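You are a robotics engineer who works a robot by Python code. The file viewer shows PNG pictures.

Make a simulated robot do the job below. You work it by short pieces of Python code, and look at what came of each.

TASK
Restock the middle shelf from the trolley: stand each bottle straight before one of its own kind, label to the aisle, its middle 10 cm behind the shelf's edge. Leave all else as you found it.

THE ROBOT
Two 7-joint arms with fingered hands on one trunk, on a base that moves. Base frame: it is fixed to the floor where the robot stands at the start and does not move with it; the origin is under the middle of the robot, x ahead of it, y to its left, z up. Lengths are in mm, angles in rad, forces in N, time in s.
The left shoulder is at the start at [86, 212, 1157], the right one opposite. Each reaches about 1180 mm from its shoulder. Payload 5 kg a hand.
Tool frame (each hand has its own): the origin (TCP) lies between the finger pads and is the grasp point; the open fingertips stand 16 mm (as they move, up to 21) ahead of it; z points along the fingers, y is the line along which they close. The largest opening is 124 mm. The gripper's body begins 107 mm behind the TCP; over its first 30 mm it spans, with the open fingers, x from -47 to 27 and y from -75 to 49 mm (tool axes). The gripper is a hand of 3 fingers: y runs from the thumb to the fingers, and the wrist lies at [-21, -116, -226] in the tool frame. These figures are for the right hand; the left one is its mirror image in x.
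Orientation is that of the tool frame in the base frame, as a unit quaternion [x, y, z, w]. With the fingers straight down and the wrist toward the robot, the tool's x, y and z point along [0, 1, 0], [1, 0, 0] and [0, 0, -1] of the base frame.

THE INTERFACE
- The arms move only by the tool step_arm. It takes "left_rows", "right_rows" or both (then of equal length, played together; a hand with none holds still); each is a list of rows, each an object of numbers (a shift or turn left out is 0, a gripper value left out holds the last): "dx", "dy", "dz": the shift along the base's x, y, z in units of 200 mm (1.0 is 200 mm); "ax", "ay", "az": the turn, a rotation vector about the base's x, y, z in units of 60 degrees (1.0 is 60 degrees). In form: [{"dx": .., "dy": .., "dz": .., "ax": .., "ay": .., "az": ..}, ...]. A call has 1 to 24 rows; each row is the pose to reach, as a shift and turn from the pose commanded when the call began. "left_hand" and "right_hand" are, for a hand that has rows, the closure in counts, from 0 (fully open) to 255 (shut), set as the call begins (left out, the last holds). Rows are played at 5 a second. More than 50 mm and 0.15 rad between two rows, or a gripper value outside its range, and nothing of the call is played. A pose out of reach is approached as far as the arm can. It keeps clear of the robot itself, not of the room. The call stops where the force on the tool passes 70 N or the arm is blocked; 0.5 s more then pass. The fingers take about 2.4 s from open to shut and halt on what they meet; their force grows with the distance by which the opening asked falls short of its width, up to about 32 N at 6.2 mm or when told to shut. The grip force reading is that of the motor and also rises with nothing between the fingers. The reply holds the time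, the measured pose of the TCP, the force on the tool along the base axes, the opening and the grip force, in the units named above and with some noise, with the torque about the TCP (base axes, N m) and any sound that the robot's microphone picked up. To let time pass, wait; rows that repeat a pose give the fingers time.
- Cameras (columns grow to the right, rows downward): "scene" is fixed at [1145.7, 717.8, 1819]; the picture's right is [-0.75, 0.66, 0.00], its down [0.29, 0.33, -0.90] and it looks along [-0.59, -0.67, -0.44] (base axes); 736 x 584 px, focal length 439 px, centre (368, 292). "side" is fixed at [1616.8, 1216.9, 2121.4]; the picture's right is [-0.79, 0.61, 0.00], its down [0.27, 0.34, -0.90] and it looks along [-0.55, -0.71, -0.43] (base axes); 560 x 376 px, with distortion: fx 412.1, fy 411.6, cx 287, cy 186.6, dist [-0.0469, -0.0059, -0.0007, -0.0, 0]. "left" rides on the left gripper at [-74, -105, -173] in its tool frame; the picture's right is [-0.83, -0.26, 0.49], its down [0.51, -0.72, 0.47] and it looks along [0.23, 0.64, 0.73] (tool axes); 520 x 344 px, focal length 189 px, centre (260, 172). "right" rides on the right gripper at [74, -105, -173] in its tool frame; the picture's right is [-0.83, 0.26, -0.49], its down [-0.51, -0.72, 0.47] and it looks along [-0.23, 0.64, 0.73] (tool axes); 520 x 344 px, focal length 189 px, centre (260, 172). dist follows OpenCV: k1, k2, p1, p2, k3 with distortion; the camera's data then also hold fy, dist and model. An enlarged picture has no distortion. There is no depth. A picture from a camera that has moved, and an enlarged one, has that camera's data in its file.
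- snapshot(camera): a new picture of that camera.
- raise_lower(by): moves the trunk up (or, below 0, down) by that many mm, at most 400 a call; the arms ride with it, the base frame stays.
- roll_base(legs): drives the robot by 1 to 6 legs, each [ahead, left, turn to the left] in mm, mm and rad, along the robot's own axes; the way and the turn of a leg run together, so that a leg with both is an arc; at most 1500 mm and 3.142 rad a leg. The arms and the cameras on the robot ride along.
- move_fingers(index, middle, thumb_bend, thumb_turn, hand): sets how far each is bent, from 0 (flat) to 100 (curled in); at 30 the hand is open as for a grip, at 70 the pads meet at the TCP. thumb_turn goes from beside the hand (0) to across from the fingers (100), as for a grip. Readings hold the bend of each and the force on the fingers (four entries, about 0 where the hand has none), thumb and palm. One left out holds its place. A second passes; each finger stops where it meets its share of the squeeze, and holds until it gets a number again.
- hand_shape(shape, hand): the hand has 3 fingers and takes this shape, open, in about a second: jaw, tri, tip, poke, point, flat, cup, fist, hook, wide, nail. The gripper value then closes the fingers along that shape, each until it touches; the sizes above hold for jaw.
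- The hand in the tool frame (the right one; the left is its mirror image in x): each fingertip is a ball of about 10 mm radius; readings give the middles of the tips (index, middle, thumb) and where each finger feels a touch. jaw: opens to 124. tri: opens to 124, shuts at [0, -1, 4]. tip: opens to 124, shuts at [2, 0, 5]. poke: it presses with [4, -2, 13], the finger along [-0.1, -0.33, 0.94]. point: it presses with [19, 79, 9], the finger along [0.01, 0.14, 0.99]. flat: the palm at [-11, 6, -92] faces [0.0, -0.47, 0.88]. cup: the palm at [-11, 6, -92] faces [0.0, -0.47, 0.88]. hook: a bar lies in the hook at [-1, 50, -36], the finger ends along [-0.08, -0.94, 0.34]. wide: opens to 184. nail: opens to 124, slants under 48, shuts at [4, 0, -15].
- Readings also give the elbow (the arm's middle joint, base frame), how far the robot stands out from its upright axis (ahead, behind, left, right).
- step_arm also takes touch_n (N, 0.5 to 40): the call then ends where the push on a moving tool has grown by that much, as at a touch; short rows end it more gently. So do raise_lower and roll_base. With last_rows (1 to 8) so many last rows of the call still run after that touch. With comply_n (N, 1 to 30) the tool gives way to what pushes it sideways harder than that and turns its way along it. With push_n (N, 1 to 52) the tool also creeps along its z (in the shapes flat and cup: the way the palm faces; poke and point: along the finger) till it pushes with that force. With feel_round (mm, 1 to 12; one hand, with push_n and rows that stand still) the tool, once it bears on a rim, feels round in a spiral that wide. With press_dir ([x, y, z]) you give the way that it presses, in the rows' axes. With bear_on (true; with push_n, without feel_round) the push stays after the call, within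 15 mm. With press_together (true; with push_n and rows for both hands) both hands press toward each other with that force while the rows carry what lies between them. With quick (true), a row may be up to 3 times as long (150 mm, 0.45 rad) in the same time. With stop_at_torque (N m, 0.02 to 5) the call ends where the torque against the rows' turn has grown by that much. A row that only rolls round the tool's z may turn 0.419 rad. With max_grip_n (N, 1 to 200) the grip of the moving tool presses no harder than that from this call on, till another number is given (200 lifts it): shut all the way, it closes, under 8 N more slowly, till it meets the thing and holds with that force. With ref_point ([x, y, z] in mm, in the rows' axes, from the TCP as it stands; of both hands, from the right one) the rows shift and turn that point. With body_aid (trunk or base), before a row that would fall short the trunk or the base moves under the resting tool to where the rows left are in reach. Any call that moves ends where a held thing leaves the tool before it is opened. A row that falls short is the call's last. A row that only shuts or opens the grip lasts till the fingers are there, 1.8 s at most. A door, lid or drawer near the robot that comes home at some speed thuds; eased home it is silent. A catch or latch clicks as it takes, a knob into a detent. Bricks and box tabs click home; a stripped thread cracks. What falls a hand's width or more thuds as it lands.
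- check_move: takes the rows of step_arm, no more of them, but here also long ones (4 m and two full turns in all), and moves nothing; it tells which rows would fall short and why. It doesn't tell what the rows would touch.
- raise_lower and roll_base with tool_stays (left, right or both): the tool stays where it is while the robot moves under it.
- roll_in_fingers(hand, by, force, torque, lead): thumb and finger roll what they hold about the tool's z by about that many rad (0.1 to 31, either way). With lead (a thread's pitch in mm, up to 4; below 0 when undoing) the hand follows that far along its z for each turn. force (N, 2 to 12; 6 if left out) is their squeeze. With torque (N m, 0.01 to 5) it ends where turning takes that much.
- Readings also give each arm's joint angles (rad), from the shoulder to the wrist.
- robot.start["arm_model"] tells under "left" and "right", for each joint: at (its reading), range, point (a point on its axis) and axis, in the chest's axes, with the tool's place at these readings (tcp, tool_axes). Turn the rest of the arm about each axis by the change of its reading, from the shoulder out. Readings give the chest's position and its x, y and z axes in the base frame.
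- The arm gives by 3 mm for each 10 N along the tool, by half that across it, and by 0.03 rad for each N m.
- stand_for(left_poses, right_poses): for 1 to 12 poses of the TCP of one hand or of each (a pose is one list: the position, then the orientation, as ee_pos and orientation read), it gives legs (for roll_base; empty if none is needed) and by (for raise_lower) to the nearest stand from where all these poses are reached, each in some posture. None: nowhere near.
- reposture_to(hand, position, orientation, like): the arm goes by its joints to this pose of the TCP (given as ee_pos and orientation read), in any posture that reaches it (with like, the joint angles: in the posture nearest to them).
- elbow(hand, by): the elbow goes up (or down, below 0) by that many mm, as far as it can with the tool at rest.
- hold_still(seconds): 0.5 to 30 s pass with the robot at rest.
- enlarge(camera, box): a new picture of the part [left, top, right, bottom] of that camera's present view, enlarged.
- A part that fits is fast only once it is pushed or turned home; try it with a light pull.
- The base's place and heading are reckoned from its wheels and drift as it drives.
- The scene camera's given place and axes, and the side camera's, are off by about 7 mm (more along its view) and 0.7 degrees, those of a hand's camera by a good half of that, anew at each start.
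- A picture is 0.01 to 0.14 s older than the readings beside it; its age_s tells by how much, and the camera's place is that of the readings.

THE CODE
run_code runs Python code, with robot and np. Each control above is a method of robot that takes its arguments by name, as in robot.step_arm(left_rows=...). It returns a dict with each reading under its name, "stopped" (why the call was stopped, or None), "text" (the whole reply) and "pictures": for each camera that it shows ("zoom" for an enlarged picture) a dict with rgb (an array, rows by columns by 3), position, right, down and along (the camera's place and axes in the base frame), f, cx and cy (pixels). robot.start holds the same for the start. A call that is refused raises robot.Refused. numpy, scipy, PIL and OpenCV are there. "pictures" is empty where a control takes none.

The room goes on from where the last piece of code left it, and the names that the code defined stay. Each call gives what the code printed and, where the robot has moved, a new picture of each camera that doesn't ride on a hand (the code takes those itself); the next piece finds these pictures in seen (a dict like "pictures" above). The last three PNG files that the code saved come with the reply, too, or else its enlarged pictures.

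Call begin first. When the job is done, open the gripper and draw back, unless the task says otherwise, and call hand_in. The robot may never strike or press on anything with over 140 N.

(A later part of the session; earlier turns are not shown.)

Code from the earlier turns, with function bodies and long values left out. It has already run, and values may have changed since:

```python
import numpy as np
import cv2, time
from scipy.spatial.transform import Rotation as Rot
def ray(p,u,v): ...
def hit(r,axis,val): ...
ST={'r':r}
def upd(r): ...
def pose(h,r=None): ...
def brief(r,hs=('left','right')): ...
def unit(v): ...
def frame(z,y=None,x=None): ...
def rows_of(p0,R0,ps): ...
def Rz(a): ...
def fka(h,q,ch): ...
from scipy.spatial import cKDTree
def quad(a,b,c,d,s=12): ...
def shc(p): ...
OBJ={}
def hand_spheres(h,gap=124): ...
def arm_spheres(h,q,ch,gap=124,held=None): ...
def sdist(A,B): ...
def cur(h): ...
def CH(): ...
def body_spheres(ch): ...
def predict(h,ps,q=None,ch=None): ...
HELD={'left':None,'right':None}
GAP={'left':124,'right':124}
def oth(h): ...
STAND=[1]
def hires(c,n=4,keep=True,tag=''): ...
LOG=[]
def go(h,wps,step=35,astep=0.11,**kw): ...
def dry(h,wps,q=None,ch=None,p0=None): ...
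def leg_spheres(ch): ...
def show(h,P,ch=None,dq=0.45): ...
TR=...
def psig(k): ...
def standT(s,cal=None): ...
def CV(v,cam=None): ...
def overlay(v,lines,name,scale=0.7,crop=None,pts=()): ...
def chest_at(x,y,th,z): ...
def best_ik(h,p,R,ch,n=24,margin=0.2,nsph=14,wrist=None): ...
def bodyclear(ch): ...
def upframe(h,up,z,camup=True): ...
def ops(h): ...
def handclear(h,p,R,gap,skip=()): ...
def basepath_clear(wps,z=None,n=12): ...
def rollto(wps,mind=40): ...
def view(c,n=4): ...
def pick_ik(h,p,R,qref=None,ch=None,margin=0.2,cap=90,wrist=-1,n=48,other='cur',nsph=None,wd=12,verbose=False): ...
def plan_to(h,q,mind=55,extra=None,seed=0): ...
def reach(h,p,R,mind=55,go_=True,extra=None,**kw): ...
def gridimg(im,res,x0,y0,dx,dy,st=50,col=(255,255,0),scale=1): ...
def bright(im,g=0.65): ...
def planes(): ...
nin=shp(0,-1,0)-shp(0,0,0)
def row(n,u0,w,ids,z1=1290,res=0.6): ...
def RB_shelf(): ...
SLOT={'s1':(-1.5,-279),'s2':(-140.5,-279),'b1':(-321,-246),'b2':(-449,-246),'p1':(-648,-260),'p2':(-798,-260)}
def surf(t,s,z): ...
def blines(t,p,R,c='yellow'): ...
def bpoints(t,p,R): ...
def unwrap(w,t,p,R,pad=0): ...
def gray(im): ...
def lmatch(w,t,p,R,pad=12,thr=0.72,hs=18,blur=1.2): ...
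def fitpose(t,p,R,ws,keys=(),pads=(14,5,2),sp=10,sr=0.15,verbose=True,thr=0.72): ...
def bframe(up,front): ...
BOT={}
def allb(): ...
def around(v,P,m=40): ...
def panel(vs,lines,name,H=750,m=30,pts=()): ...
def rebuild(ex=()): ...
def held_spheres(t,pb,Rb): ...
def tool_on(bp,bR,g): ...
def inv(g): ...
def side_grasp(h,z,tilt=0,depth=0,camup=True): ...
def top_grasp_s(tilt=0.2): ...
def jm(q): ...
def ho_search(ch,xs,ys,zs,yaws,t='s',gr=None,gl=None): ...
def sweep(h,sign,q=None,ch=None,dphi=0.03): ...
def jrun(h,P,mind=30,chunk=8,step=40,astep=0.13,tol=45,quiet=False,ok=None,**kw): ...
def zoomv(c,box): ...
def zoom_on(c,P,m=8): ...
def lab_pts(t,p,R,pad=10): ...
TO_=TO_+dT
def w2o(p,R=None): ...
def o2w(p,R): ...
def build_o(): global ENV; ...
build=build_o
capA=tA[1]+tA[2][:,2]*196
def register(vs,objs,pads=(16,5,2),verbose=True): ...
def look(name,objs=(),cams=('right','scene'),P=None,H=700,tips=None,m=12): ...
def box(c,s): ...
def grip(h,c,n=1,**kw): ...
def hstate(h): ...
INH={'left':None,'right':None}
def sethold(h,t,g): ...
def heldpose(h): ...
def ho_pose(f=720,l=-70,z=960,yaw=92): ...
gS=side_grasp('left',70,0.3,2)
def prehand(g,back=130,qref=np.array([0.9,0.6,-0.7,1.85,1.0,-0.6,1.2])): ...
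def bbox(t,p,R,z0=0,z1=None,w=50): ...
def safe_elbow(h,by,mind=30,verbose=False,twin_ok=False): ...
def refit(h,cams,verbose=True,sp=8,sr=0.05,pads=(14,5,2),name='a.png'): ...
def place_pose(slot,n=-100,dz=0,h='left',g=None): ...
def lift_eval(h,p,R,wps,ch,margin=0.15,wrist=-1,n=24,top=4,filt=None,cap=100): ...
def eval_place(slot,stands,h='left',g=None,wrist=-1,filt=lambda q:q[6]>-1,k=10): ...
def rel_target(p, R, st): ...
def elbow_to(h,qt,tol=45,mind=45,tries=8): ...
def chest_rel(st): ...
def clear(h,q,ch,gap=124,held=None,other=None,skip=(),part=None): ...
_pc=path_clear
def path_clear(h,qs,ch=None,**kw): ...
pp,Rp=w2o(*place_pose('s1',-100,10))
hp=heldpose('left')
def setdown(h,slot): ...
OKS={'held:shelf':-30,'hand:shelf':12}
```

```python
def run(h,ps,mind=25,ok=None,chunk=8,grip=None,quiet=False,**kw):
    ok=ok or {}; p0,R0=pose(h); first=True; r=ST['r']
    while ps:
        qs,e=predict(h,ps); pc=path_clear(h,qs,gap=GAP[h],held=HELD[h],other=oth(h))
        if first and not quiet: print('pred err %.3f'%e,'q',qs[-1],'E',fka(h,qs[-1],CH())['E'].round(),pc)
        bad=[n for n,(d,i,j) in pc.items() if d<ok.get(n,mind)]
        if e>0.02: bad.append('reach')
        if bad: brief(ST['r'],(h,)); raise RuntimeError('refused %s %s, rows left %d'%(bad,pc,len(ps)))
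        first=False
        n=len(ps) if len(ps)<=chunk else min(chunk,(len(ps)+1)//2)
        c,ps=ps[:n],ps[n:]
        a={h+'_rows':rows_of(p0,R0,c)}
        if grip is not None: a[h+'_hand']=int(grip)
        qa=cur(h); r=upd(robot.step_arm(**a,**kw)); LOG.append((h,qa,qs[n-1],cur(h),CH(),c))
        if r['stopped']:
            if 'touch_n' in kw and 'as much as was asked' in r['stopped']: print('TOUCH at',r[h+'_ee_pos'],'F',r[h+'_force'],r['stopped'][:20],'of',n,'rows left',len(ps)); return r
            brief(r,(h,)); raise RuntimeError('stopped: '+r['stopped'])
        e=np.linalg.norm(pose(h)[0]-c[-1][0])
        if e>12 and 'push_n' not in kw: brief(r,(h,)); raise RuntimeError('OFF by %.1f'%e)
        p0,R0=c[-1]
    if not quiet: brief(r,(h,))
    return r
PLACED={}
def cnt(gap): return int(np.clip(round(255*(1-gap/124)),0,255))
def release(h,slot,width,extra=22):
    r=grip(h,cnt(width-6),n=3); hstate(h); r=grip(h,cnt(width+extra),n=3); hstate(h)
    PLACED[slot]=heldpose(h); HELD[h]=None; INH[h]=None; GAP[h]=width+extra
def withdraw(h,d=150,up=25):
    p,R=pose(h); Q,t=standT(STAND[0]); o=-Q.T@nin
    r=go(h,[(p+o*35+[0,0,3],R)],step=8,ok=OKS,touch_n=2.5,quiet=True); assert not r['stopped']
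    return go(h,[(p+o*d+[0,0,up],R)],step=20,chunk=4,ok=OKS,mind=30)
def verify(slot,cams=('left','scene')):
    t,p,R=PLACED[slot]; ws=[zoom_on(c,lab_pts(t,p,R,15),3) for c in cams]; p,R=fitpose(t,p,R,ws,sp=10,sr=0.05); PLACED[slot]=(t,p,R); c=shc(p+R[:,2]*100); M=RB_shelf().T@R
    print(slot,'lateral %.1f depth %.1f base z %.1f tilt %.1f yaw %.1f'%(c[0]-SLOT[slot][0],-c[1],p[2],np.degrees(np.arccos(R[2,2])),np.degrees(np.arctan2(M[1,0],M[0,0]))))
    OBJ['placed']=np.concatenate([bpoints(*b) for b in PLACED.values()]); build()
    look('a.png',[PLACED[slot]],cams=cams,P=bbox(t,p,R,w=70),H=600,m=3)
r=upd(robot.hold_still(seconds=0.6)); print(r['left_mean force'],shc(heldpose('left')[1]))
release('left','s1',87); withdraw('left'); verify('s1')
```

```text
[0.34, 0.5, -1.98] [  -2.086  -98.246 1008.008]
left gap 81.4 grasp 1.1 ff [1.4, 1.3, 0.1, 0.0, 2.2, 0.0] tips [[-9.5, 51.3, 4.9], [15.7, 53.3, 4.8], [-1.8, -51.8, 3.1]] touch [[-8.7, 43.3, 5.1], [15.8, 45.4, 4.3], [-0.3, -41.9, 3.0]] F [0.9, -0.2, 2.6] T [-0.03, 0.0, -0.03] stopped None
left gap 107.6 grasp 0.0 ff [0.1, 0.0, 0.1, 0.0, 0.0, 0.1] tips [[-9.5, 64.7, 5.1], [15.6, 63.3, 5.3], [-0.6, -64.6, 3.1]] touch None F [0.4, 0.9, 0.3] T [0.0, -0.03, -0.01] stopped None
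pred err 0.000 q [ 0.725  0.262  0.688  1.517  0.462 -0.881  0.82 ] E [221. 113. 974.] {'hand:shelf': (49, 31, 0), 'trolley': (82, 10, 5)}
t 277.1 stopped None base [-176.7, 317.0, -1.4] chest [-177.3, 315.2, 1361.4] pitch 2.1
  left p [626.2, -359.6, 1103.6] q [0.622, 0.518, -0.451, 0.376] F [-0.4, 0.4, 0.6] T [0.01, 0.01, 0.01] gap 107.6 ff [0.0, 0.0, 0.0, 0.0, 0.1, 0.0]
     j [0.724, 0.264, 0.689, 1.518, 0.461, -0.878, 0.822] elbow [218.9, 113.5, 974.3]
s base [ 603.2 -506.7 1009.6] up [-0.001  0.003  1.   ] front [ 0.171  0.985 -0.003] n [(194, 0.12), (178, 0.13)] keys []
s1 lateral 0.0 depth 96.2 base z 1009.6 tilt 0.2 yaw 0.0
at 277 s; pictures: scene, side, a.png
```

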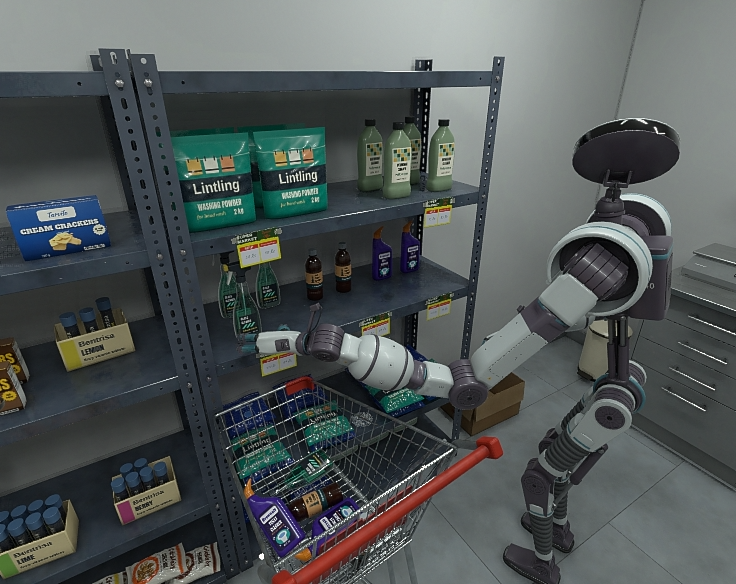

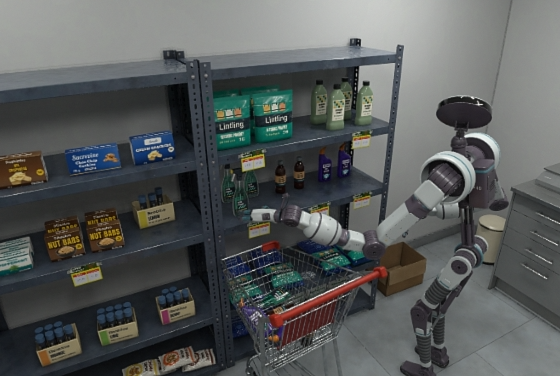

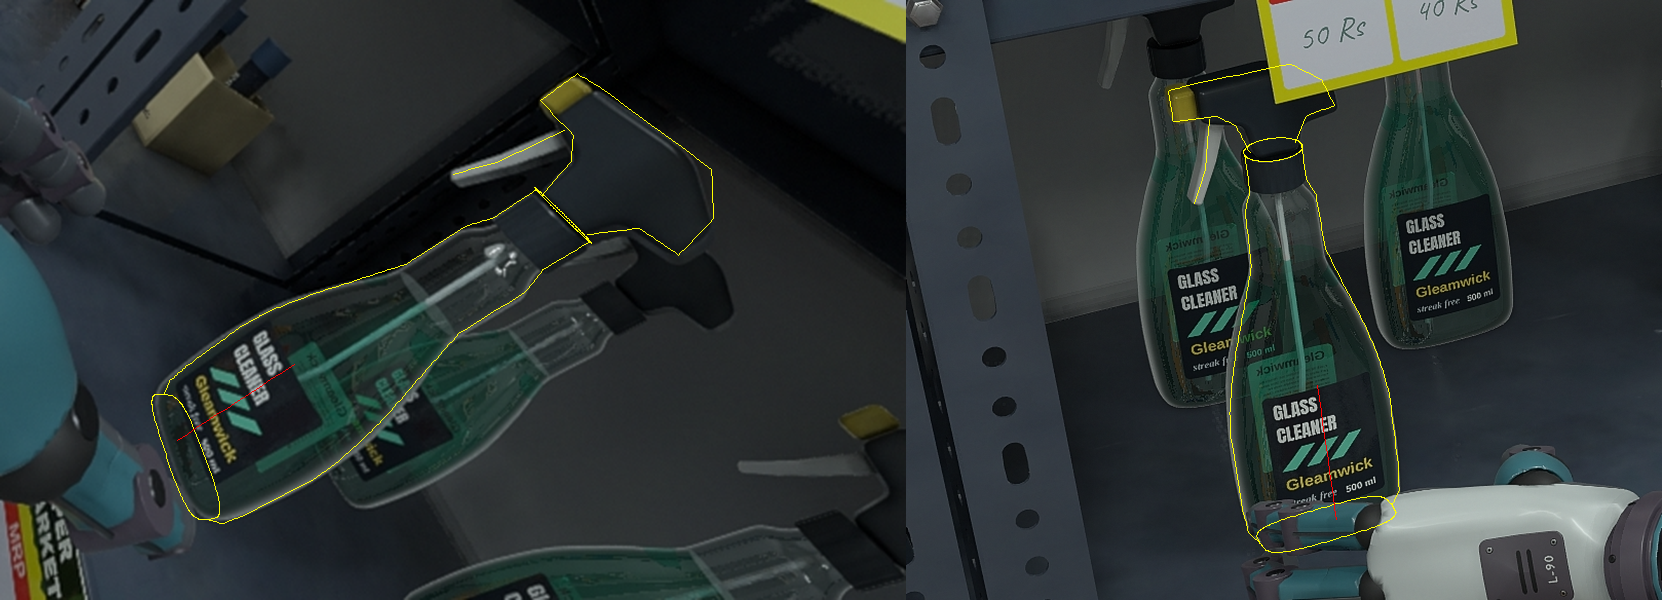

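```python
rebuild(ex=('E',))
tE,pE,RE=BOT['E']; PF=cKDTree(bpoints(*BOT['F'])); PT=cKDTree(np.concatenate([quad(TR['rim'][i],TR['rim'][(i+1)%4],TR['flo'][(i+1)%4],TR['flo'][i],3) for i in range(4)]))
def pitched(p,R,piv,ang,sh):
    Q=Rot.from_rotvec(R[:,0]*ang).as_matrix(); c=p+R@piv; return c+Q@(p-c)+sh,Q@R
def wall_in(P):
    # signed distance inside the four basket walls
    out=[]
    for i in range(4):
        a,b,c=TR['flo'][i],TR['flo'][(i+1)%4],(TR['rim'][i]+TR['rim'][(i+1)%4])/2; n=unit(np.cross(b-a,c-a)); n*=np.sign(n@(TO_+[0,-200,700]-a)); out.append(((P-a)@n).min())
    return np.round(out)
print('E now: F',PF.query(bpoints('s',pE,RE))[0].min(),'walls front,far,rear,near',wall_in(bpoints('s',pE,RE)))
for ang,sh in [(0,(0,0,4)),(-0.15,(-4,0,3)),(-0.3,(-16,3,3)),(-0.45,(-36,6,3)),(-0.55,(-52,8,3)),(-0.55,(-54,10,25)),(-0.55,(-58,10,50)),(-0.55,(-60,12,75)),(-0.55,(-62,15,100)),(-0.55,(-62,15,130))]:
    p,R=pitched(pE,RE,np.array([0,14,270.]),ang,np.array(sh,float)); P_=bpoints('s',p,R); print(ang,sh,'base',p.round(),'F %.1f'%PF.query(P_)[0].min(),wall_in(P_))
pg,Rg=tool_on(pE,RE,gS); H=hand_spheres('left',101); A=H[:,:3]@Rg.T+pg; print(pg,(PT.query(A)[0]-H[:,3]).round(),(PF.query(A)[0]-H[:,3]).min())
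```

```text
E now: F 13.879967280773256 walls front,far,rear,near [ 28.  20. 303.  21.]
0 (0, 0, 4) base [ 514. -217.  623.] F 10.5 [ 30.  20. 304.  22.]
-0.15 (-4, 0, 3) base [ 515. -213.  662.] F 12.4 [ 49.  23. 304.  25.]
-0.3 (-16, 3, 3) base [ 515. -205.  701.] F 16.0 [ 62.  32. 302.  26.]
-0.45 (-36, 6, 3) base [ 512. -199.  737.] F 24.8 [ 64.  49. 301.  25.]
-0.55 (-52, 8, 3) base [ 510. -194.  760.] F 32.5 [ 66.  63. 300.  24.]
-0.55 (-54, 10, 25) base [ 508. -192.  782.] F 16.6 [ 77.  67. 302.  24.]
-0.55 (-58, 10, 50) base [ 504. -192.  807.] F 8.7 [ 88.  74. 307.  23.]
-0.55 (-60, 12, 75) base [ 502. -190.  832.] F 20.2 [101.  79. 310.  24.]
-0.55 (-62, 15, 100) base [ 500. -187.  857.] F 34.0 [114.  84. 312.  24.]
-0.55 (-62, 15, 130) base [ 500. -187.  887.] F 55.1 [128.  87. 317.  28.]
[ 583.703 -215.912  616.551] [ 36.  53.  65.  79.  92.  91.  48.  74.   9.  20.  34.  43.  61.  88.  95. 104. 113.  65.  72.  82.  90.] 97.44906426938864
at 277 s; pictures: none, as the robot has not moved
```

```python
EX=[(0,(0,0,4)),(-0.15,(-3,0,3)),(-0.3,(-15,3,3)),(-0.45,(-35,6,3)),(-0.6,(-62,10,3)),(-0.62,(-72,14,40)),(-0.62,(-76,20,90)),(-0.55,(-60,40,150)),(-0.3,(-10,60,260))]
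def pathE(): return [tool_on(*pitched(BOT['E'][1],BOT['E'][2],np.array([0,14,270.]),a,np.array(s,float)),gS) for a,s in EX]
def eval_pick(p,R,wps,stands,h='left',filt=lambda q:q[6]>-1,k=12,wrist=-1):
    out=[]
    for st in stands:
        ch=chest_at(*st); bc=bodyclear(ch)
        if bc<70: continue
        b=lift_eval(h,p,R,wps,ch,n=36,top=3,wrist=wrist,filt=filt)
        if b[2] is not None: out.append((min(b[0],100)+200*min(b[1],0.45),st,round(bc),round(b[0]),round(b[1],2),b[2],b[3],fka(h,b[2],ch)['E'].round()))
    out.sort(key=lambda a:-a[0])
    for a in out[:k]: print(*a[1:])
GRID=[(x,y,th,z) for x in (-180,-80,20,110) for y in (120,220,320) for th in (-0.9,-1.15,-1.4,-1.7) for z in (1300,1362)]
t0=time.time(); eval_pick(pg,Rg,pathE(),GRID); print(time.time()-t0)
```

```text
(-80, 220, -1.7, 1362) 277 92 0.29 [ 1.208  1.145 -2.04   0.936  2.232 -1.196  2.657] [ 1.485  1.724 -1.748  1.473  2.085 -1.718  2.676] [ 522.  -72. 1206.]
(-80, 120, -1.7, 1362) 181 89 0.28 [ 1.058  1.31  -1.912  1.182  2.115 -1.076  2.72 ] [ 1.16   1.885 -1.619  1.638  2.138 -1.558  2.577] [ 561. -106. 1236.]
(-80, 120, -1.15, 1362) 137 91 0.24 [ 1.482  0.661 -2.286  0.901  2.109 -1.265  2.695] [ 1.974  1.133 -2.215  1.456  2.094 -1.721  2.69 ] [ 525.  -47. 1189.]
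(-80, 120, -1.4, 1362) 168 89 0.24 [ 1.437  0.973 -2.257  1.072  2.117 -1.162  2.732] [ 1.889  1.526 -2.067  1.57   1.988 -1.771  2.732] [ 554.  -74. 1216.]
(-180, 120, -1.7, 1300) 159 87 0.22 [ 0.852  1.405 -1.493  1.057  2.052 -1.254  2.567] [ 0.865  1.927 -1.358  1.406  2.265 -1.636  2.31 ] [ 478.  -77. 1192.]
(-80, 120, -1.7, 1300) 180 88 0.2 [ 1.107  1.46  -1.767  1.362  2.002 -1.135  2.802] [ 1.177  1.99  -1.499  1.707  2.17  -1.619  2.576] [ 584.  -76. 1222.]
(-80, 220, -1.7, 1300) 276 87 0.19 [ 1.063  1.322 -1.548  1.153  1.951 -1.317  2.805] [ 1.145  1.821 -1.33   1.55   2.171 -1.728  2.664] [ 561.  -18. 1175.]
(-80, 220, -1.4, 1362) 260 88 0.18 [ 1.394  0.775 -2.212  0.745  2.22  -1.308  2.64 ] [ 1.904  1.309 -2.114  1.371  2.097 -1.758  2.712] [ 499.  -41. 1175.]
(-180, 120, -1.7, 1362) 160 80 0.21 [ 1.055  1.22  -2.038  0.829  2.344 -1.169  2.423] [ 1.303  1.816 -1.732  1.334  2.093 -1.697  2.391] [ 443. -127. 1205.]
(-80, 220, -1.4, 1300) 259 88 0.16 [ 1.706  0.881 -2.402  1.021  2.243 -1.254  2.723] [ 2.266  1.371 -2.287  1.466  2.11  -1.834  2.768] [ 539.  -42. 1189.]
(-80, 120, -0.9, 1300) 93 89 0.15 [ 1.705  0.437 -2.335  0.941  2.085 -1.358  2.727] [ 2.153  0.805 -2.251  1.402  2.203 -1.77   2.672] [ 525.  -14. 1161.]
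(-80, 120, -1.15, 1300) 125 86 0.15 [ 1.756  0.747 -2.415  1.145  2.122 -1.233  2.778] [ 2.272  1.179 -2.34   1.553  2.131 -1.776  2.732] [ 562.  -43. 1196.]
16.722134828567505
at 277 s; pictures: none, as the robot has not moved
```

```python
eval_pick(pg,Rg,pathE(),GRID,filt=None,wrist=1,k=8)
gP=side_grasp('left',85,0.25,1); gD=side_grasp('left',88,0.25,4)
for k_,g in (('C',gP),('D',gD)):
    p,R=tool_on(*BOT[k_][1:],g); print(k_); eval_pick(p,R,[(p+[0,-20,120],R),(p+[0,-60,400],R)],GRID,filt=None,wrist=1,k=6)
```

```text
(-80, 120, -1.7, 1300) 180 87 0.4 [ 0.281  1.428 -0.808  1.362 -1.288  1.242 -0.296] [ 0.173  2.144 -1.069  1.707 -0.492  1.268 -0.954] [ 587.  -39. 1197.]
(20, 120, -1.7, 1362) 200 76 0.43 [ 0.157  1.233 -0.664  1.42  -1.516  1.291 -0.094] [-0.121  2.133 -0.88   1.886 -0.453  1.042 -0.835] [ 664.  -10. 1175.]
(-80, 120, -1.7, 1362) 181 88 0.35 [ 0.364  1.282 -0.947  1.182 -1.344  1.262 -0.34 ] [ 0.136  1.987 -1.026  1.638 -0.617  1.273 -0.837] [ 567.  -40. 1194.]
(110, 220, -1.7, 1362) 99 66 0.52 [ 0.737  1.164 -1.233  1.379 -1.423  1.274  0.046] [ 0.674  1.753 -1.037  1.907 -0.936  1.393 -0.164] [ 723.   -9. 1163.]
(110, 120, -1.7, 1362) 112 66 0.44 [ 0.291  1.233 -0.853  1.578 -1.542  1.223  0.103] [ 0.071  2.063 -0.871  2.075 -0.661  1.    -0.515] [ 750.  -29. 1172.]
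(110, 220, -1.7, 1300) 100 63 0.53 [ 0.902  1.295 -1.309  1.556 -1.378  1.267  0.107] [ 0.912  1.854 -1.103  1.986 -0.893  1.462 -0.143] [ 748.  -10. 1156.]
(20, 220, -1.7, 1300) 188 74 0.4 [ 0.764  1.316 -1.143  1.395 -1.357  1.334 -0.083] [ 0.714  1.904 -1.019  1.8   -0.832  1.498 -0.377] [ 664.    8. 1157.]
(-80, 220, -1.7, 1362) 277 92 0.29 [ 1.208  1.145 -2.04   0.936 -0.91   1.196 -0.484] [ 1.485  1.724 -1.748  1.473 -1.057  1.718 -0.466] [ 522.  -72. 1206.]
C
(-80, 220, -1.7, 1362) 277 124 0.53 [ 0.429  1.36  -1.309  1.189 -1.229  1.033 -0.463] [ 0.571  2.034 -1.134  1.752 -1.07   1.364 -0.403] [ 578.   64. 1225.]
(20, 220, -1.7, 1362) 187 130 0.53 [ 0.643  1.388 -1.561  1.444 -1.317  0.936 -0.205] [ 0.876  2.004 -1.245  1.988 -1.196  1.452 -0.123] [ 679.   49. 1241.]
(20, 320, -1.7, 1300) 175 99 0.47 [ 0.457  1.409 -1.018  1.468 -1.413  1.198 -0.154] [ 0.629  2.009 -0.826  1.864 -1.038  1.534 -0.145] [ 683.  150. 1187.]
(20, 320, -1.7, 1362) 175 97 0.47 [ 0.43   1.263 -1.054  1.288 -1.461  1.216 -0.202] [ 0.581  1.865 -0.865  1.811 -1.143  1.537 -0.092] [ 662.  152. 1186.]
(-80, 320, -1.7, 1362) 274 96 0.44 [ 0.429  1.222 -1.002  1.009 -1.423  1.285 -0.452] [ 0.504  1.864 -0.862  1.577 -1.131  1.564 -0.321] [ 554.  149. 1169.]
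(110, 320, -1.7, 1362) 86 106 0.42 [ 0.563  1.263 -1.232  1.468 -1.493  1.154  0.005] [ 0.811  1.783 -0.97   1.983 -1.197  1.591  0.149] [ 749.  135. 1189.]
D
(-80, 220, -1.7, 1362) 277 111 0.5 [ 0.175  1.195 -0.604  1.078 -1.664  1.366 -0.542] [ 0.1    2.062 -0.739  1.607 -0.954  1.334 -0.583] [ 558.   88. 1160.]
(20, 220, -1.7, 1362) 187 123 0.48 [ 0.116  1.22  -0.609  1.346 -1.689  1.338 -0.296] [ 0.153  2.086 -0.69   1.839 -0.994  1.301 -0.359] [ 663.   97. 1170.]
(110, 220, -1.7, 1362) 99 101 0.5 [ 0.201  1.227 -0.751  1.522 -1.708  1.305 -0.09 ] [ 0.309  1.975 -0.644  2.011 -1.113  1.4   -0.083] [ 752.   84. 1170.]
(20, 220, -1.7, 1300) 188 119 0.45 [ 0.309  1.436 -0.866  1.517 -1.506  1.212 -0.247] [ 0.485  2.119 -0.787  1.887 -1.02   1.441 -0.347] [ 687.   60. 1200.]
(-80, 220, -1.7, 1300) 276 127 0.43 [ 0.247  1.406 -0.77   1.27  -1.46   1.261 -0.488] [ 0.355  2.132 -0.825  1.654 -0.957  1.417 -0.599] [ 585.   65. 1187.]
(-180, 120, -1.7, 1362) 160 97 0.46 [ 0.645  1.319 -1.636  0.892 -1.064  1.039 -0.86 ] [ 0.892  1.95  -1.311  1.496 -1.278  1.547 -0.69 ] [ 468.  -58. 1211.]
at 277 s; pictures: none, as the robot has not moved
```

```python
rebuild(ex=('A',))
p,R=pose('left'); r=go('left',[([540,-200,1150],R),([470,-200,1160],Rz(-0.25)@R)],step=30,chunk=5,mind=30)
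r=rollto([(-385,690,ST['r']['robot x, y, heading'][2])]); build()
r=upd(robot.raise_lower(by=-50)); brief(r,('left',))
QLW=np.array([0.27,0.81,1.24,2.09,1.35,-1.25,0.77]); k=fka('left',QLW,CH()); print(k['E'],k['p'])
p,R=pose('left'); q=dry('left',[([250,250,1300],R),(k['p'],k['R'])])
for ty in (0.05,0.12,0.22):
    for tx in (-0.25,-0.15,0):
        print(tx,ty,[round(handclear('right',w2o(capA),frame([tx,ty,-1],y=[1,yy,0]),60,skip=('bottles',))) for yy in (-0.3,-0.1,0.1)])
```

```text
pred err 0.000 q [ 0.437  0.215  0.788  2.077  0.755 -1.264  0.86 ] E [182. 228. 913.] {'hand:shelf': (101, 27, 0), 'trolley': (81, 10, 0), 'hand:placed': (135, 27, 0)}
t 280.3 stopped None base [-176.7, 316.9, -1.4] chest [-177.6, 314.8, 1361.6] pitch 2.1
  left p [466.3, -201.9, 1158.6] q [0.682, 0.439, -0.493, 0.316] F [-0.2, -0.6, 0.8] T [-0.02, 0.03, -0.02] gap 107.6 ff [0.1, 0.0, 0.0, 0.0, 0.0, 0.0]
     j [0.389, 0.257, 0.752, 2.082, 0.764, -1.22, 0.915] elbow [196.8, 252.7, 914.4]
{'left': (80, 'trolley', 12, [-252.45, 452.57, -1.4]), 'right': (168, 'hand:shelf', 19, [-195.64, 350.82, -1.4]), 'body': (371, [-195.64, 350.82, -1.4])}
stand 11 [-392.7, 700.0, -1.395]
t 284.6 stopped None base [-392.8, 700.1, -1.395] chest [-382.9, 662.7, 1309.2] pitch 3.5
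  left p [255.3, 177.6, 1110.5] q [0.682, 0.439, -0.494, 0.315] F [-0.5, 0.0, 0.6] T [0.0, 0.02, -0.03] gap 107.6 ff [0.0, 0.0, 0.1, 0.1, 0.0, 0.0]
     j [0.365, 0.398, 0.719, 2.14, 0.838, -1.101, 1.082] elbow [36.0, 689.2, 871.5]
[190.424 760.958 997.139] [ 352.824  364.036 1362.679]
err 0.000 q [ 0.447  0.764  1.203  2.09   1.287 -1.388  0.733] E [186. 703. 982.] {'hand:trolley': (126, 19, 0)}
-0.25 0.05 [-19, -2, 20]
-0.15 0.05 [-21, -2, 20]
0 0.05 [-20, -2, 19]
-0.25 0.12 [-8, 12, 24]
-0.15 0.12 [-7, 12, 25]
0 0.12 [-7, 11, 19]
-0.25 0.22 [13, 30, 23]
-0.15 0.22 [14, 31, 25]
0 0.22 [13, 14, 17]
at 285 s; pictures: scene, side
```

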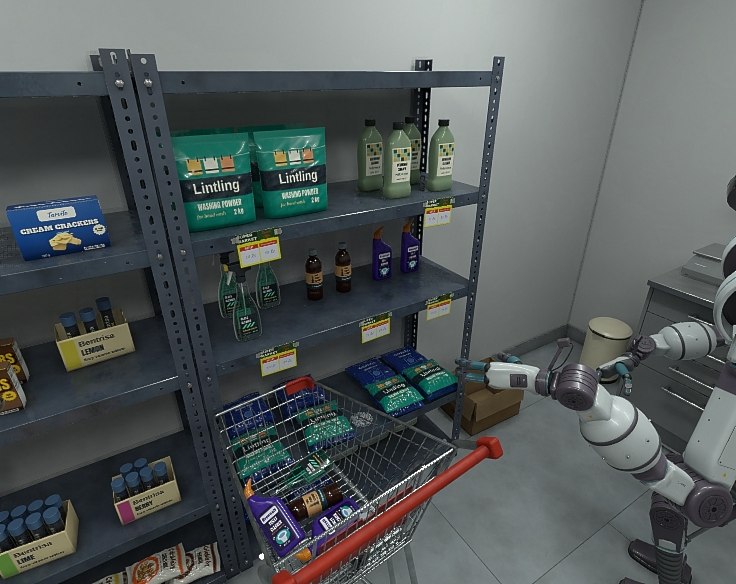

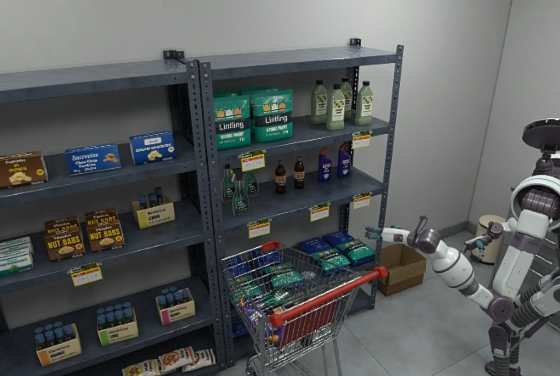

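```python
r=go('left',[([250,250,1300],R),(k['p'],k['R'])],quiet=True)
r=rollto([(-392,700,-0.79)]); build()
RA=frame([-0.15,0.22,-1],y=[1,-0.05,0]); capA=BOT['A'][1]+BOT['A'][2][:,2]*199
def wpA(p,R): return [(p+[0,-45,90],R),(p+[-10,-90,250],R),(p+[-40,-120,440],R)]
for st in [(x,y,th) for x in (60,112) for y in (470,543) for th in (-0.79,-0.9)]:
    ch=chest_rel(st); p,R=w2o(capA,RA); b=lift_eval('right',p,R,wpA(p,R),ch,n=72,top=10); print(st,round(bodyclear(ch)),b)
```

```text
{'left': (293, 'hand:trolley', 22, [-392.73, 700.09, -1.34]), 'right': (463, 'hand:shelf', 14, [-392.0, 700.0, -0.79]), 'body': (623, [-392.73, 700.09, -1.34])}
stand 12 [-388.1, 698.9, -0.788]
(60, 470, -0.79) 225 (np.float64(46.402798276386704), np.float64(0.453438328913363), array([ 1.811,  0.219, -2.112,  1.51 ,  1.207, -0.497,  0.862]), array([ 2.32 ,  0.521, -1.84 ,  1.67 ,  1.91 , -0.942,  0.393]))
(60, 470, -0.9) 214 (np.float64(43.228988496943714), np.float64(0.47682221994277274), array([ 1.788,  0.099, -2.089,  1.435,  1.298, -0.512,  0.737]), array([ 2.267,  0.388, -1.769,  1.593,  1.912, -0.97 ,  0.351]))
(60, 543, -0.79) 274 (np.float64(43.77254455775251), np.float64(0.44708272254572456), array([ 1.819,  0.272, -2.119,  1.419,  1.448, -0.456,  0.568]), array([ 2.286,  0.551, -1.833,  1.54 ,  1.974, -0.989,  0.217]))
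(60, 543, -0.9) 263 (np.float64(40.5897853746756), np.float64(0.47427324429785456), array([ 1.794,  0.145, -2.091,  1.337,  1.536, -0.485,  0.446]), array([ 2.248,  0.408, -1.783,  1.457,  1.991, -1.006,  0.171]))
(112, 470, -0.79) 187 (np.float64(45.44578841858744), np.float64(0.5036466800713986), array([ 1.77 ,  0.335, -2.061,  1.654,  1.051, -0.561,  0.938]), array([ 2.331,  0.627, -1.829,  1.803,  1.872, -0.953,  0.433]))
(112, 470, -0.9) 176 (np.float64(46.27299094256185), np.float64(0.4533732816237399), array([ 1.805,  0.188, -2.112,  1.585,  1.145, -0.513,  0.879]), array([ 2.326,  0.485, -1.825,  1.731,  1.927, -0.929,  0.373]))
(112, 543, -0.79) 240 (np.float64(42.92076208755633), np.float64(0.5026812774921052), array([ 1.784,  0.393, -2.063,  1.565,  1.264, -0.505,  0.673]), array([ 2.286,  0.663, -1.806,  1.673,  1.926, -1.007,  0.257]))
(112, 543, -0.9) 229 (np.float64(43.58695617030045), np.float64(0.45056883554579663), array([ 1.815,  0.24 , -2.115,  1.491,  1.384, -0.467,  0.587]), array([ 2.282,  0.515, -1.808,  1.597,  1.982, -0.986,  0.199]))
at 290 s; pictures: scene, side
```

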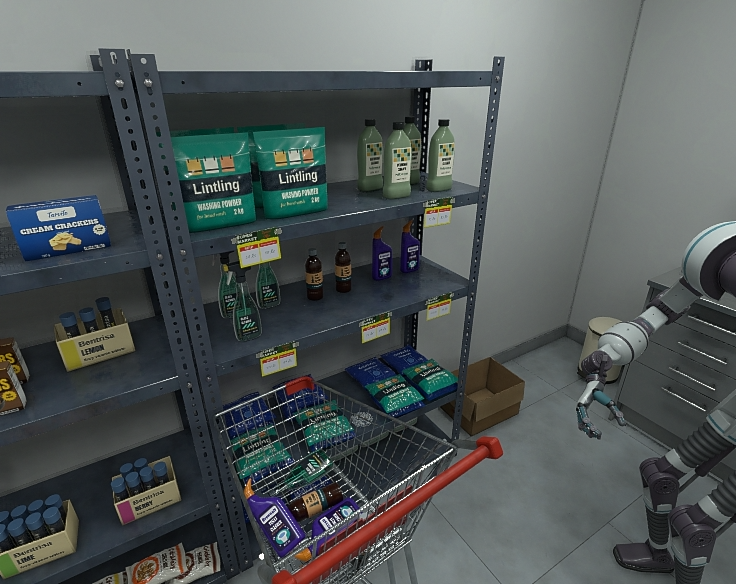

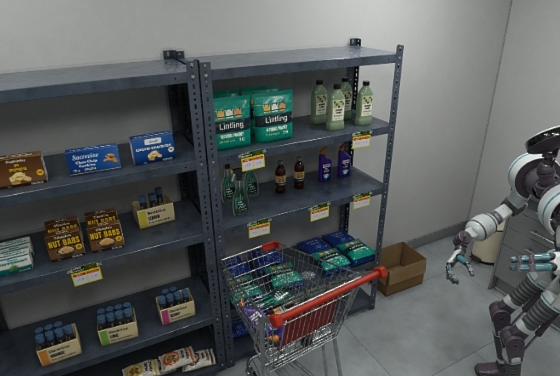

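```python
STA=(112,520,-0.79); ch=chest_rel(STA); p,R=w2o(capA,RA); b=lift_eval('right',p,R,wpA(p,R),ch,n=72,top=10,cap=55); print(b)
P=plan_to('right',b[3],mind=90); show('right',P); r=jrun('right',P,mind=50,quiet=True); brief(ST['r'],('right',))
print(elbow_to('right',b[3],tol=30))
r=rollto([(STA[0],STA[1],ST['r']['robot x, y, heading'][2])],mind=70); build()
```

```text
(np.float64(43.72921249480619), np.float64(0.5033520071131039), array([ 1.78 ,  0.377, -2.062,  1.596,  1.19 , -0.52 ,  0.763]), array([ 2.3  ,  0.654, -1.813,  1.717,  1.909, -0.99 ,  0.312]))
[ 0.372  0.749 -0.648  2.017  1.583 -0.7    0.436] E [-701.  270.  937.] W [-262.  238.  885.] p [-89. 409. 809.] 239
[ 0.757  0.73  -0.881  1.957  1.648 -0.758  0.411] E [-599.  183.  964.] W [-157.  206.  958.] p [-13. 397. 871.] 244
[ 1.143  0.711 -1.114  1.897  1.713 -0.816  0.386] E [-510.  108. 1040.] W [ -73.  181. 1051.] p [ 42. 374. 933.] 249
[ 1.529  0.692 -1.347  1.837  1.778 -0.874  0.362] E [-446.   56. 1154.] W [ -15.  159. 1161.] p [ 78. 331. 999.] 236
[ 1.914  0.673 -1.58   1.777  1.844 -0.932  0.337] E [-416.   37. 1293.] W [  15.  138. 1284.] p [  98.  266. 1081.] 209
[ 2.3    0.654 -1.813  1.717  1.909 -0.99   0.312] E [-425.   55. 1436.] W [  13.  121. 1422.] p [  96.  188. 1191.] 228
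t 301.1 stopped None base [-388.1, 698.9, -0.788] chest [-366.4, 672.4, 1311.4] pitch 14.3
  right p [98.9, 187.6, 1188.8] q [0.712, 0.69, 0.023, -0.128] F [0.2, -0.1, 0.5] T [0.02, 0.0, 0.01] gap 65.0 ff [0.0, 0.0, 0.0, 0.0, 0.1, 0.0]
     j [2.281, 0.651, -1.803, 1.707, 1.902, -0.991, 0.305] elbow [-421.7, 56.8, 1433.7]
  elbow [-422.   57. 1434.] off 9
True
{'left': (323, 'trolley', 1, [112.0, 520.0, -0.79]), 'right': (108, 'shelf', 7, [112.0, 520.0, -0.79]), 'body': (224, [112.0, 520.0, -0.79])}
stand 13 [103.2, 517.8, -0.804]
at 305 s; pictures: scene, side
```

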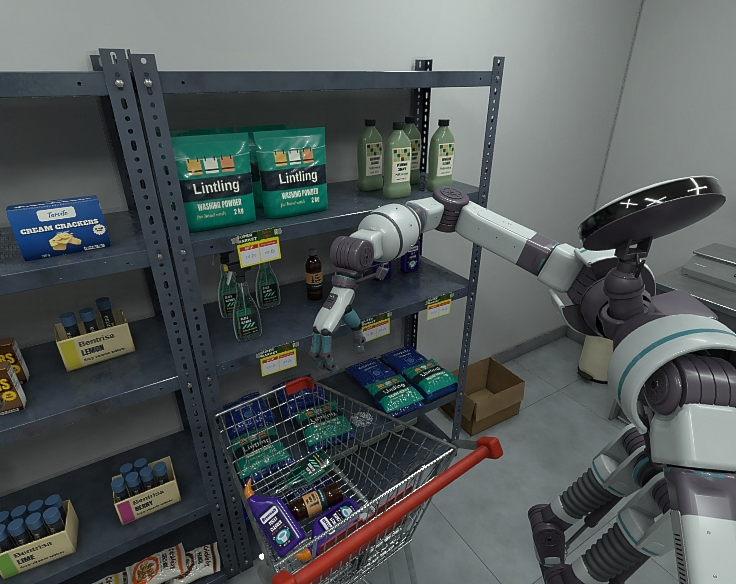

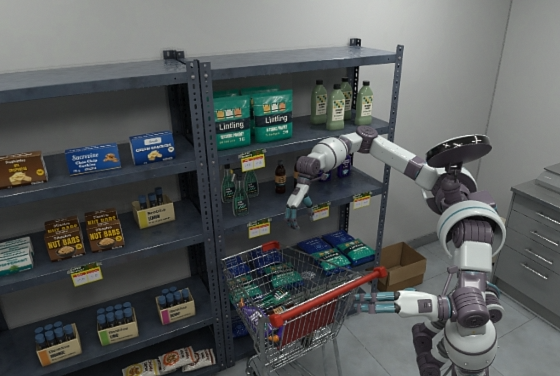

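```python
p,R=w2o(capA,RA); r=go('right',[(p+[-10,-90,300],R)],step=30,chunk=5)
v=hires('right',3,keep=False); register([v],[BOT[k] for k in 'CDEF'],pads=(30,8,2))
overlay(CV(v),allb(),'a.png',1.0)
```

```text
pred err 0.000 q [ 2.14   0.551 -1.901  1.707  1.73  -0.802  0.408] E [ 121. -125. 1382.] {'shelf': (104, 7, 0)}
t 306.2 stopped None base [103.1, 517.9, -0.804] chest [127.0, 493.2, 1311.2] pitch 14.2
  right p [624.7, 38.0, 1050.6] q [0.712, 0.69, 0.021, -0.126] F [-1.0, -0.2, 0.3] T [0.02, -0.05, 0.0] gap 65.0 ff [0.0, 0.0, 0.0, 0.0, 0.1, 0.1]
     j [2.138, 0.552, -1.899, 1.705, 1.728, -0.803, 0.4] elbow [122.8, -124.5, 1379.6]
stand 13 [-3.383 -1.928  8.604] dz -0.0 shift at objects [-2.5  1.   0. ] [(141, 0.13), (51, 0.52)]
at 306 s; pictures: scene, side, a.png
```

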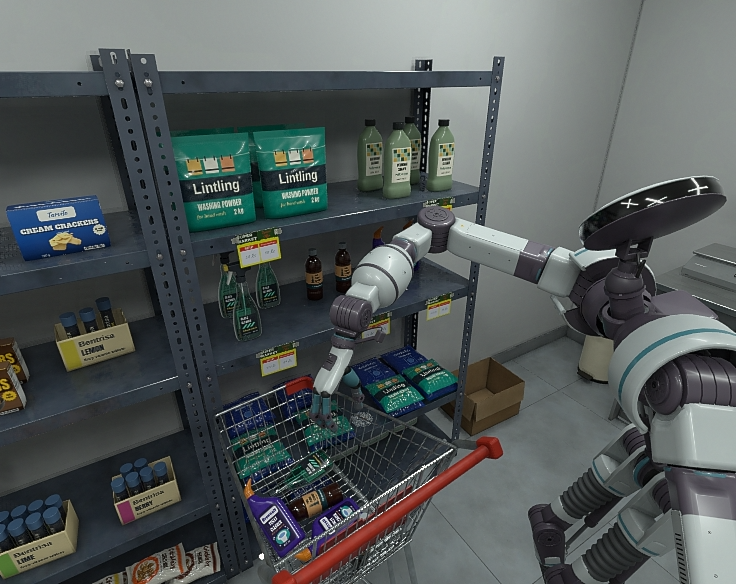

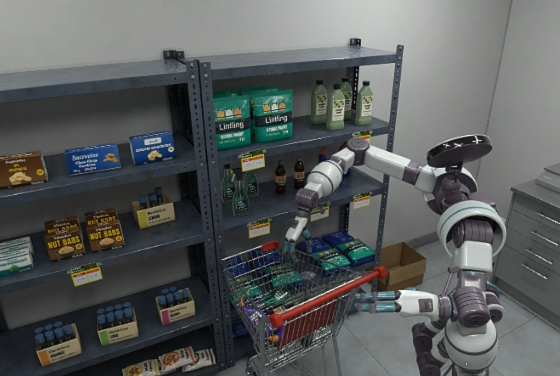

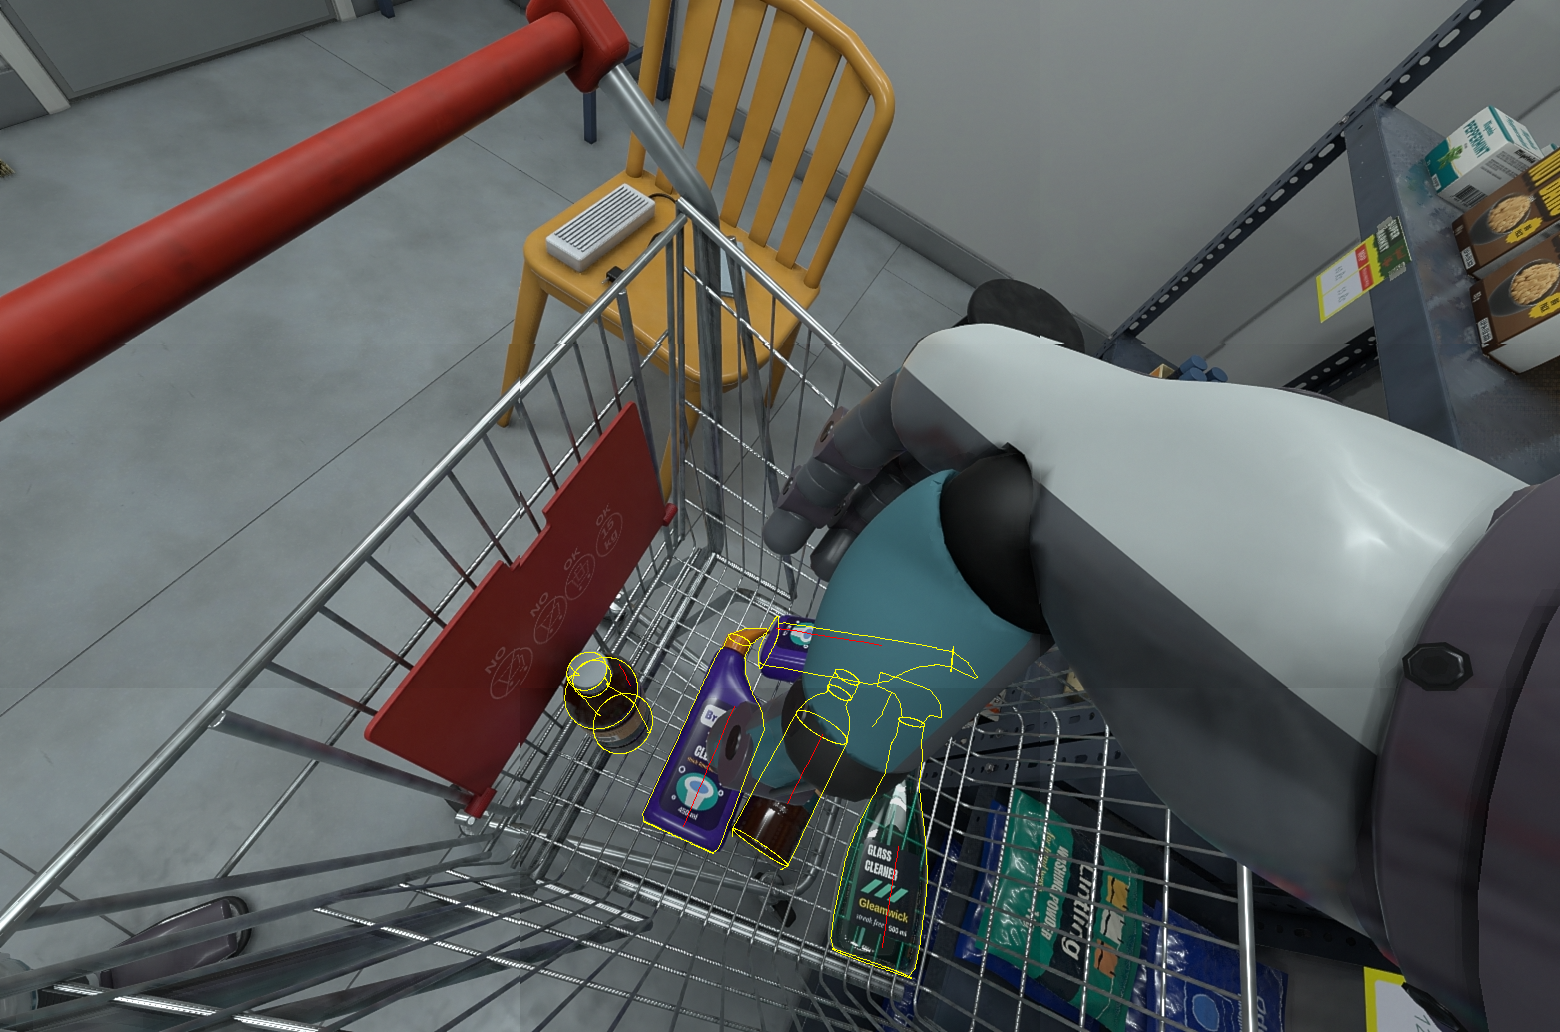

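```python
p,R=w2o(capA,RA); r=go('right',[(p+[0,-40,130],R),(p+[0,-8,55],R)],step=20,chunk=4,ok={'hand:trolley':15})
v12=hires('right',3,keep=False); w=zoom_on('right',box(capA,30),2); overlay(w,blines(*BOT['A']),'a.png',2)
wA=w
```

```text
pred err 0.000 q [ 1.866  0.374 -2.065  1.62   1.302 -0.542  0.721] E [ 200.  -95. 1257.] {'shelf': (114, 7, 0), 'trolley': (92, 13, 13), 'hand:trolley': (47, 27, 13)}
t 310.9 stopped None base [103.2, 517.8, -0.804] chest [126.7, 491.6, 1311.9] pitch 14.2
  right p [640.6, 117.3, 805.9] q [0.719, 0.683, 0.022, -0.13] F [0.7, -0.3, -0.2] T [0.01, 0.01, -0.02] gap 65.0 ff [0.0, 0.0, 0.1, 0.0, 0.0, 0.0]
     j [1.857, 0.375, -2.051, 1.618, 1.299, -0.555, 0.723] elbow [199.8, -97.7, 1253.6]
at 311 s; pictures: scene, side, a.png
```

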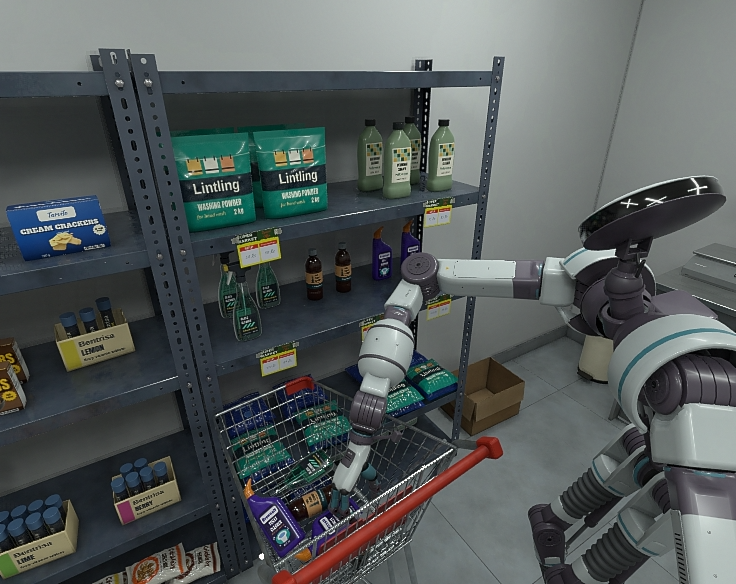

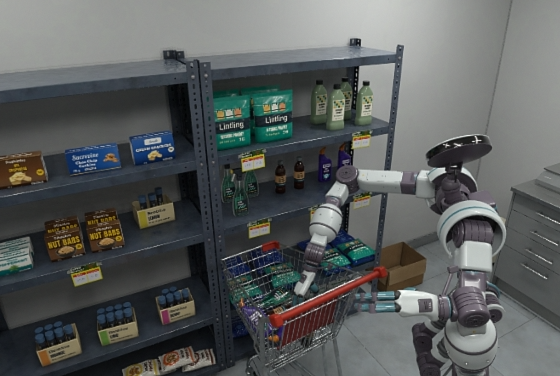

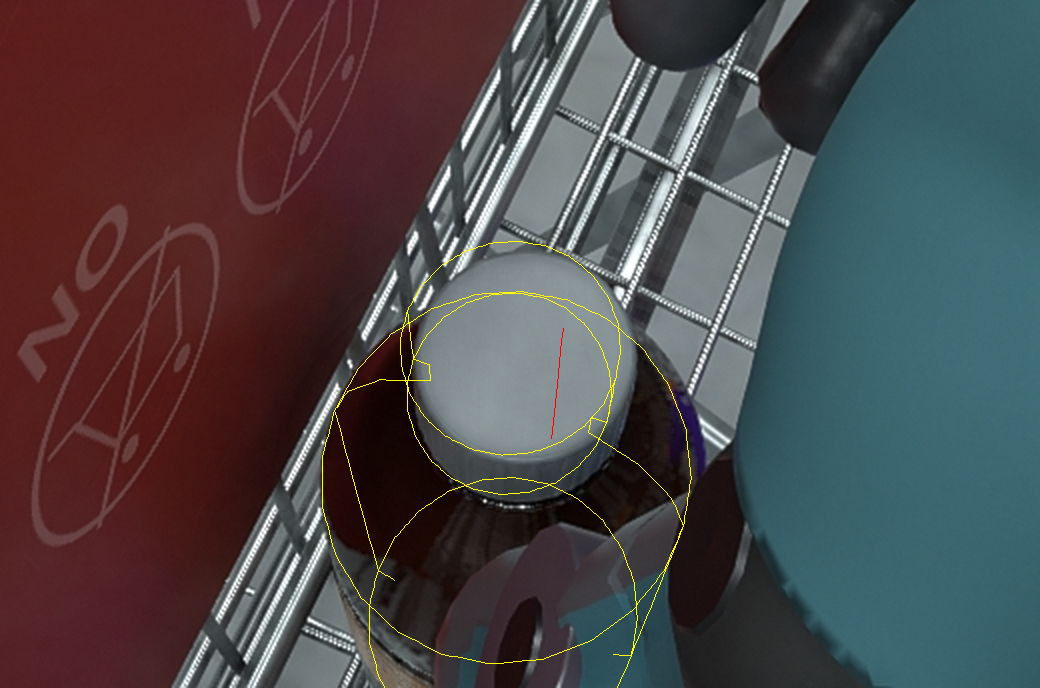

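```python
t,pb,Rb=BOT['A']; top=pb+Rb[:,2]*207; new=hit(ray(wA,526/2,357/2),2,top[2]); print(new-top); BOT['A']=(t,pb+new-top,bframe(Rb[:,2],[0,1,0]))
pA_=BOT['A'][1]+Rb[:,2]*196-RA@[-2,0,5]; p,R=w2o(pA_,RA)
r=go('right',[(p,R)],step=8,chunk=4,ok={'hand:trolley':12},touch_n=3); assert not r['stopped']
r=grip('right',255,n=6); hstate('right')
sethold('right','b',tool_on(*inv(o2w(*pose('right'))),BOT['A'][1:]))
w=zoom_on('right',box(capA,40),2); overlay(w,blines(*BOT['A']),'a.png',1.5)
```

```text
[-0.87  -2.571  0.   ]
pred err 0.000 q [ 1.782  0.344 -2.071  1.555  1.233 -0.508  0.737] E [ 209.  -86. 1219.] {'trolley': (46, 13, 6), 'hand:trolley': (32, 27, 6), 'hand:bottles': (145, 31, 6)}
t 314.0 stopped None base [103.2, 517.8, -0.804] chest [126.1, 492.5, 1313.3] pitch 14.2
  right p [637.5, 124.4, 753.6] q [0.715, 0.688, 0.022, -0.125] F [-0.3, -0.7, -1.2] T [0.02, -0.02, -0.01] gap 65.0 ff [0.1, 0.0, 0.0, 0.0, 0.1, 0.0]
     j [1.784, 0.347, -2.073, 1.564, 1.222, -0.508, 0.745] elbow [203.9, -87.6, 1219.8]
right gap 20.9 grasp 22.6 ff [13.7, 8.2, 0.1, 0.1, 20.7, 0.0] tips [[9.2, 19.1, 4.7], [-16.6, 17.7, 4.2], [0.4, -21.2, 2.8]] touch [[6.8, 13.1, 5.1], [-12.2, 14.1, 7.4], [-0.1, -14.5, 1.7]] F [1.4, 0.3, -0.1] T [-0.04, -0.08, 0.01] stopped None
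at 317 s; pictures: scene, side, a.png
```

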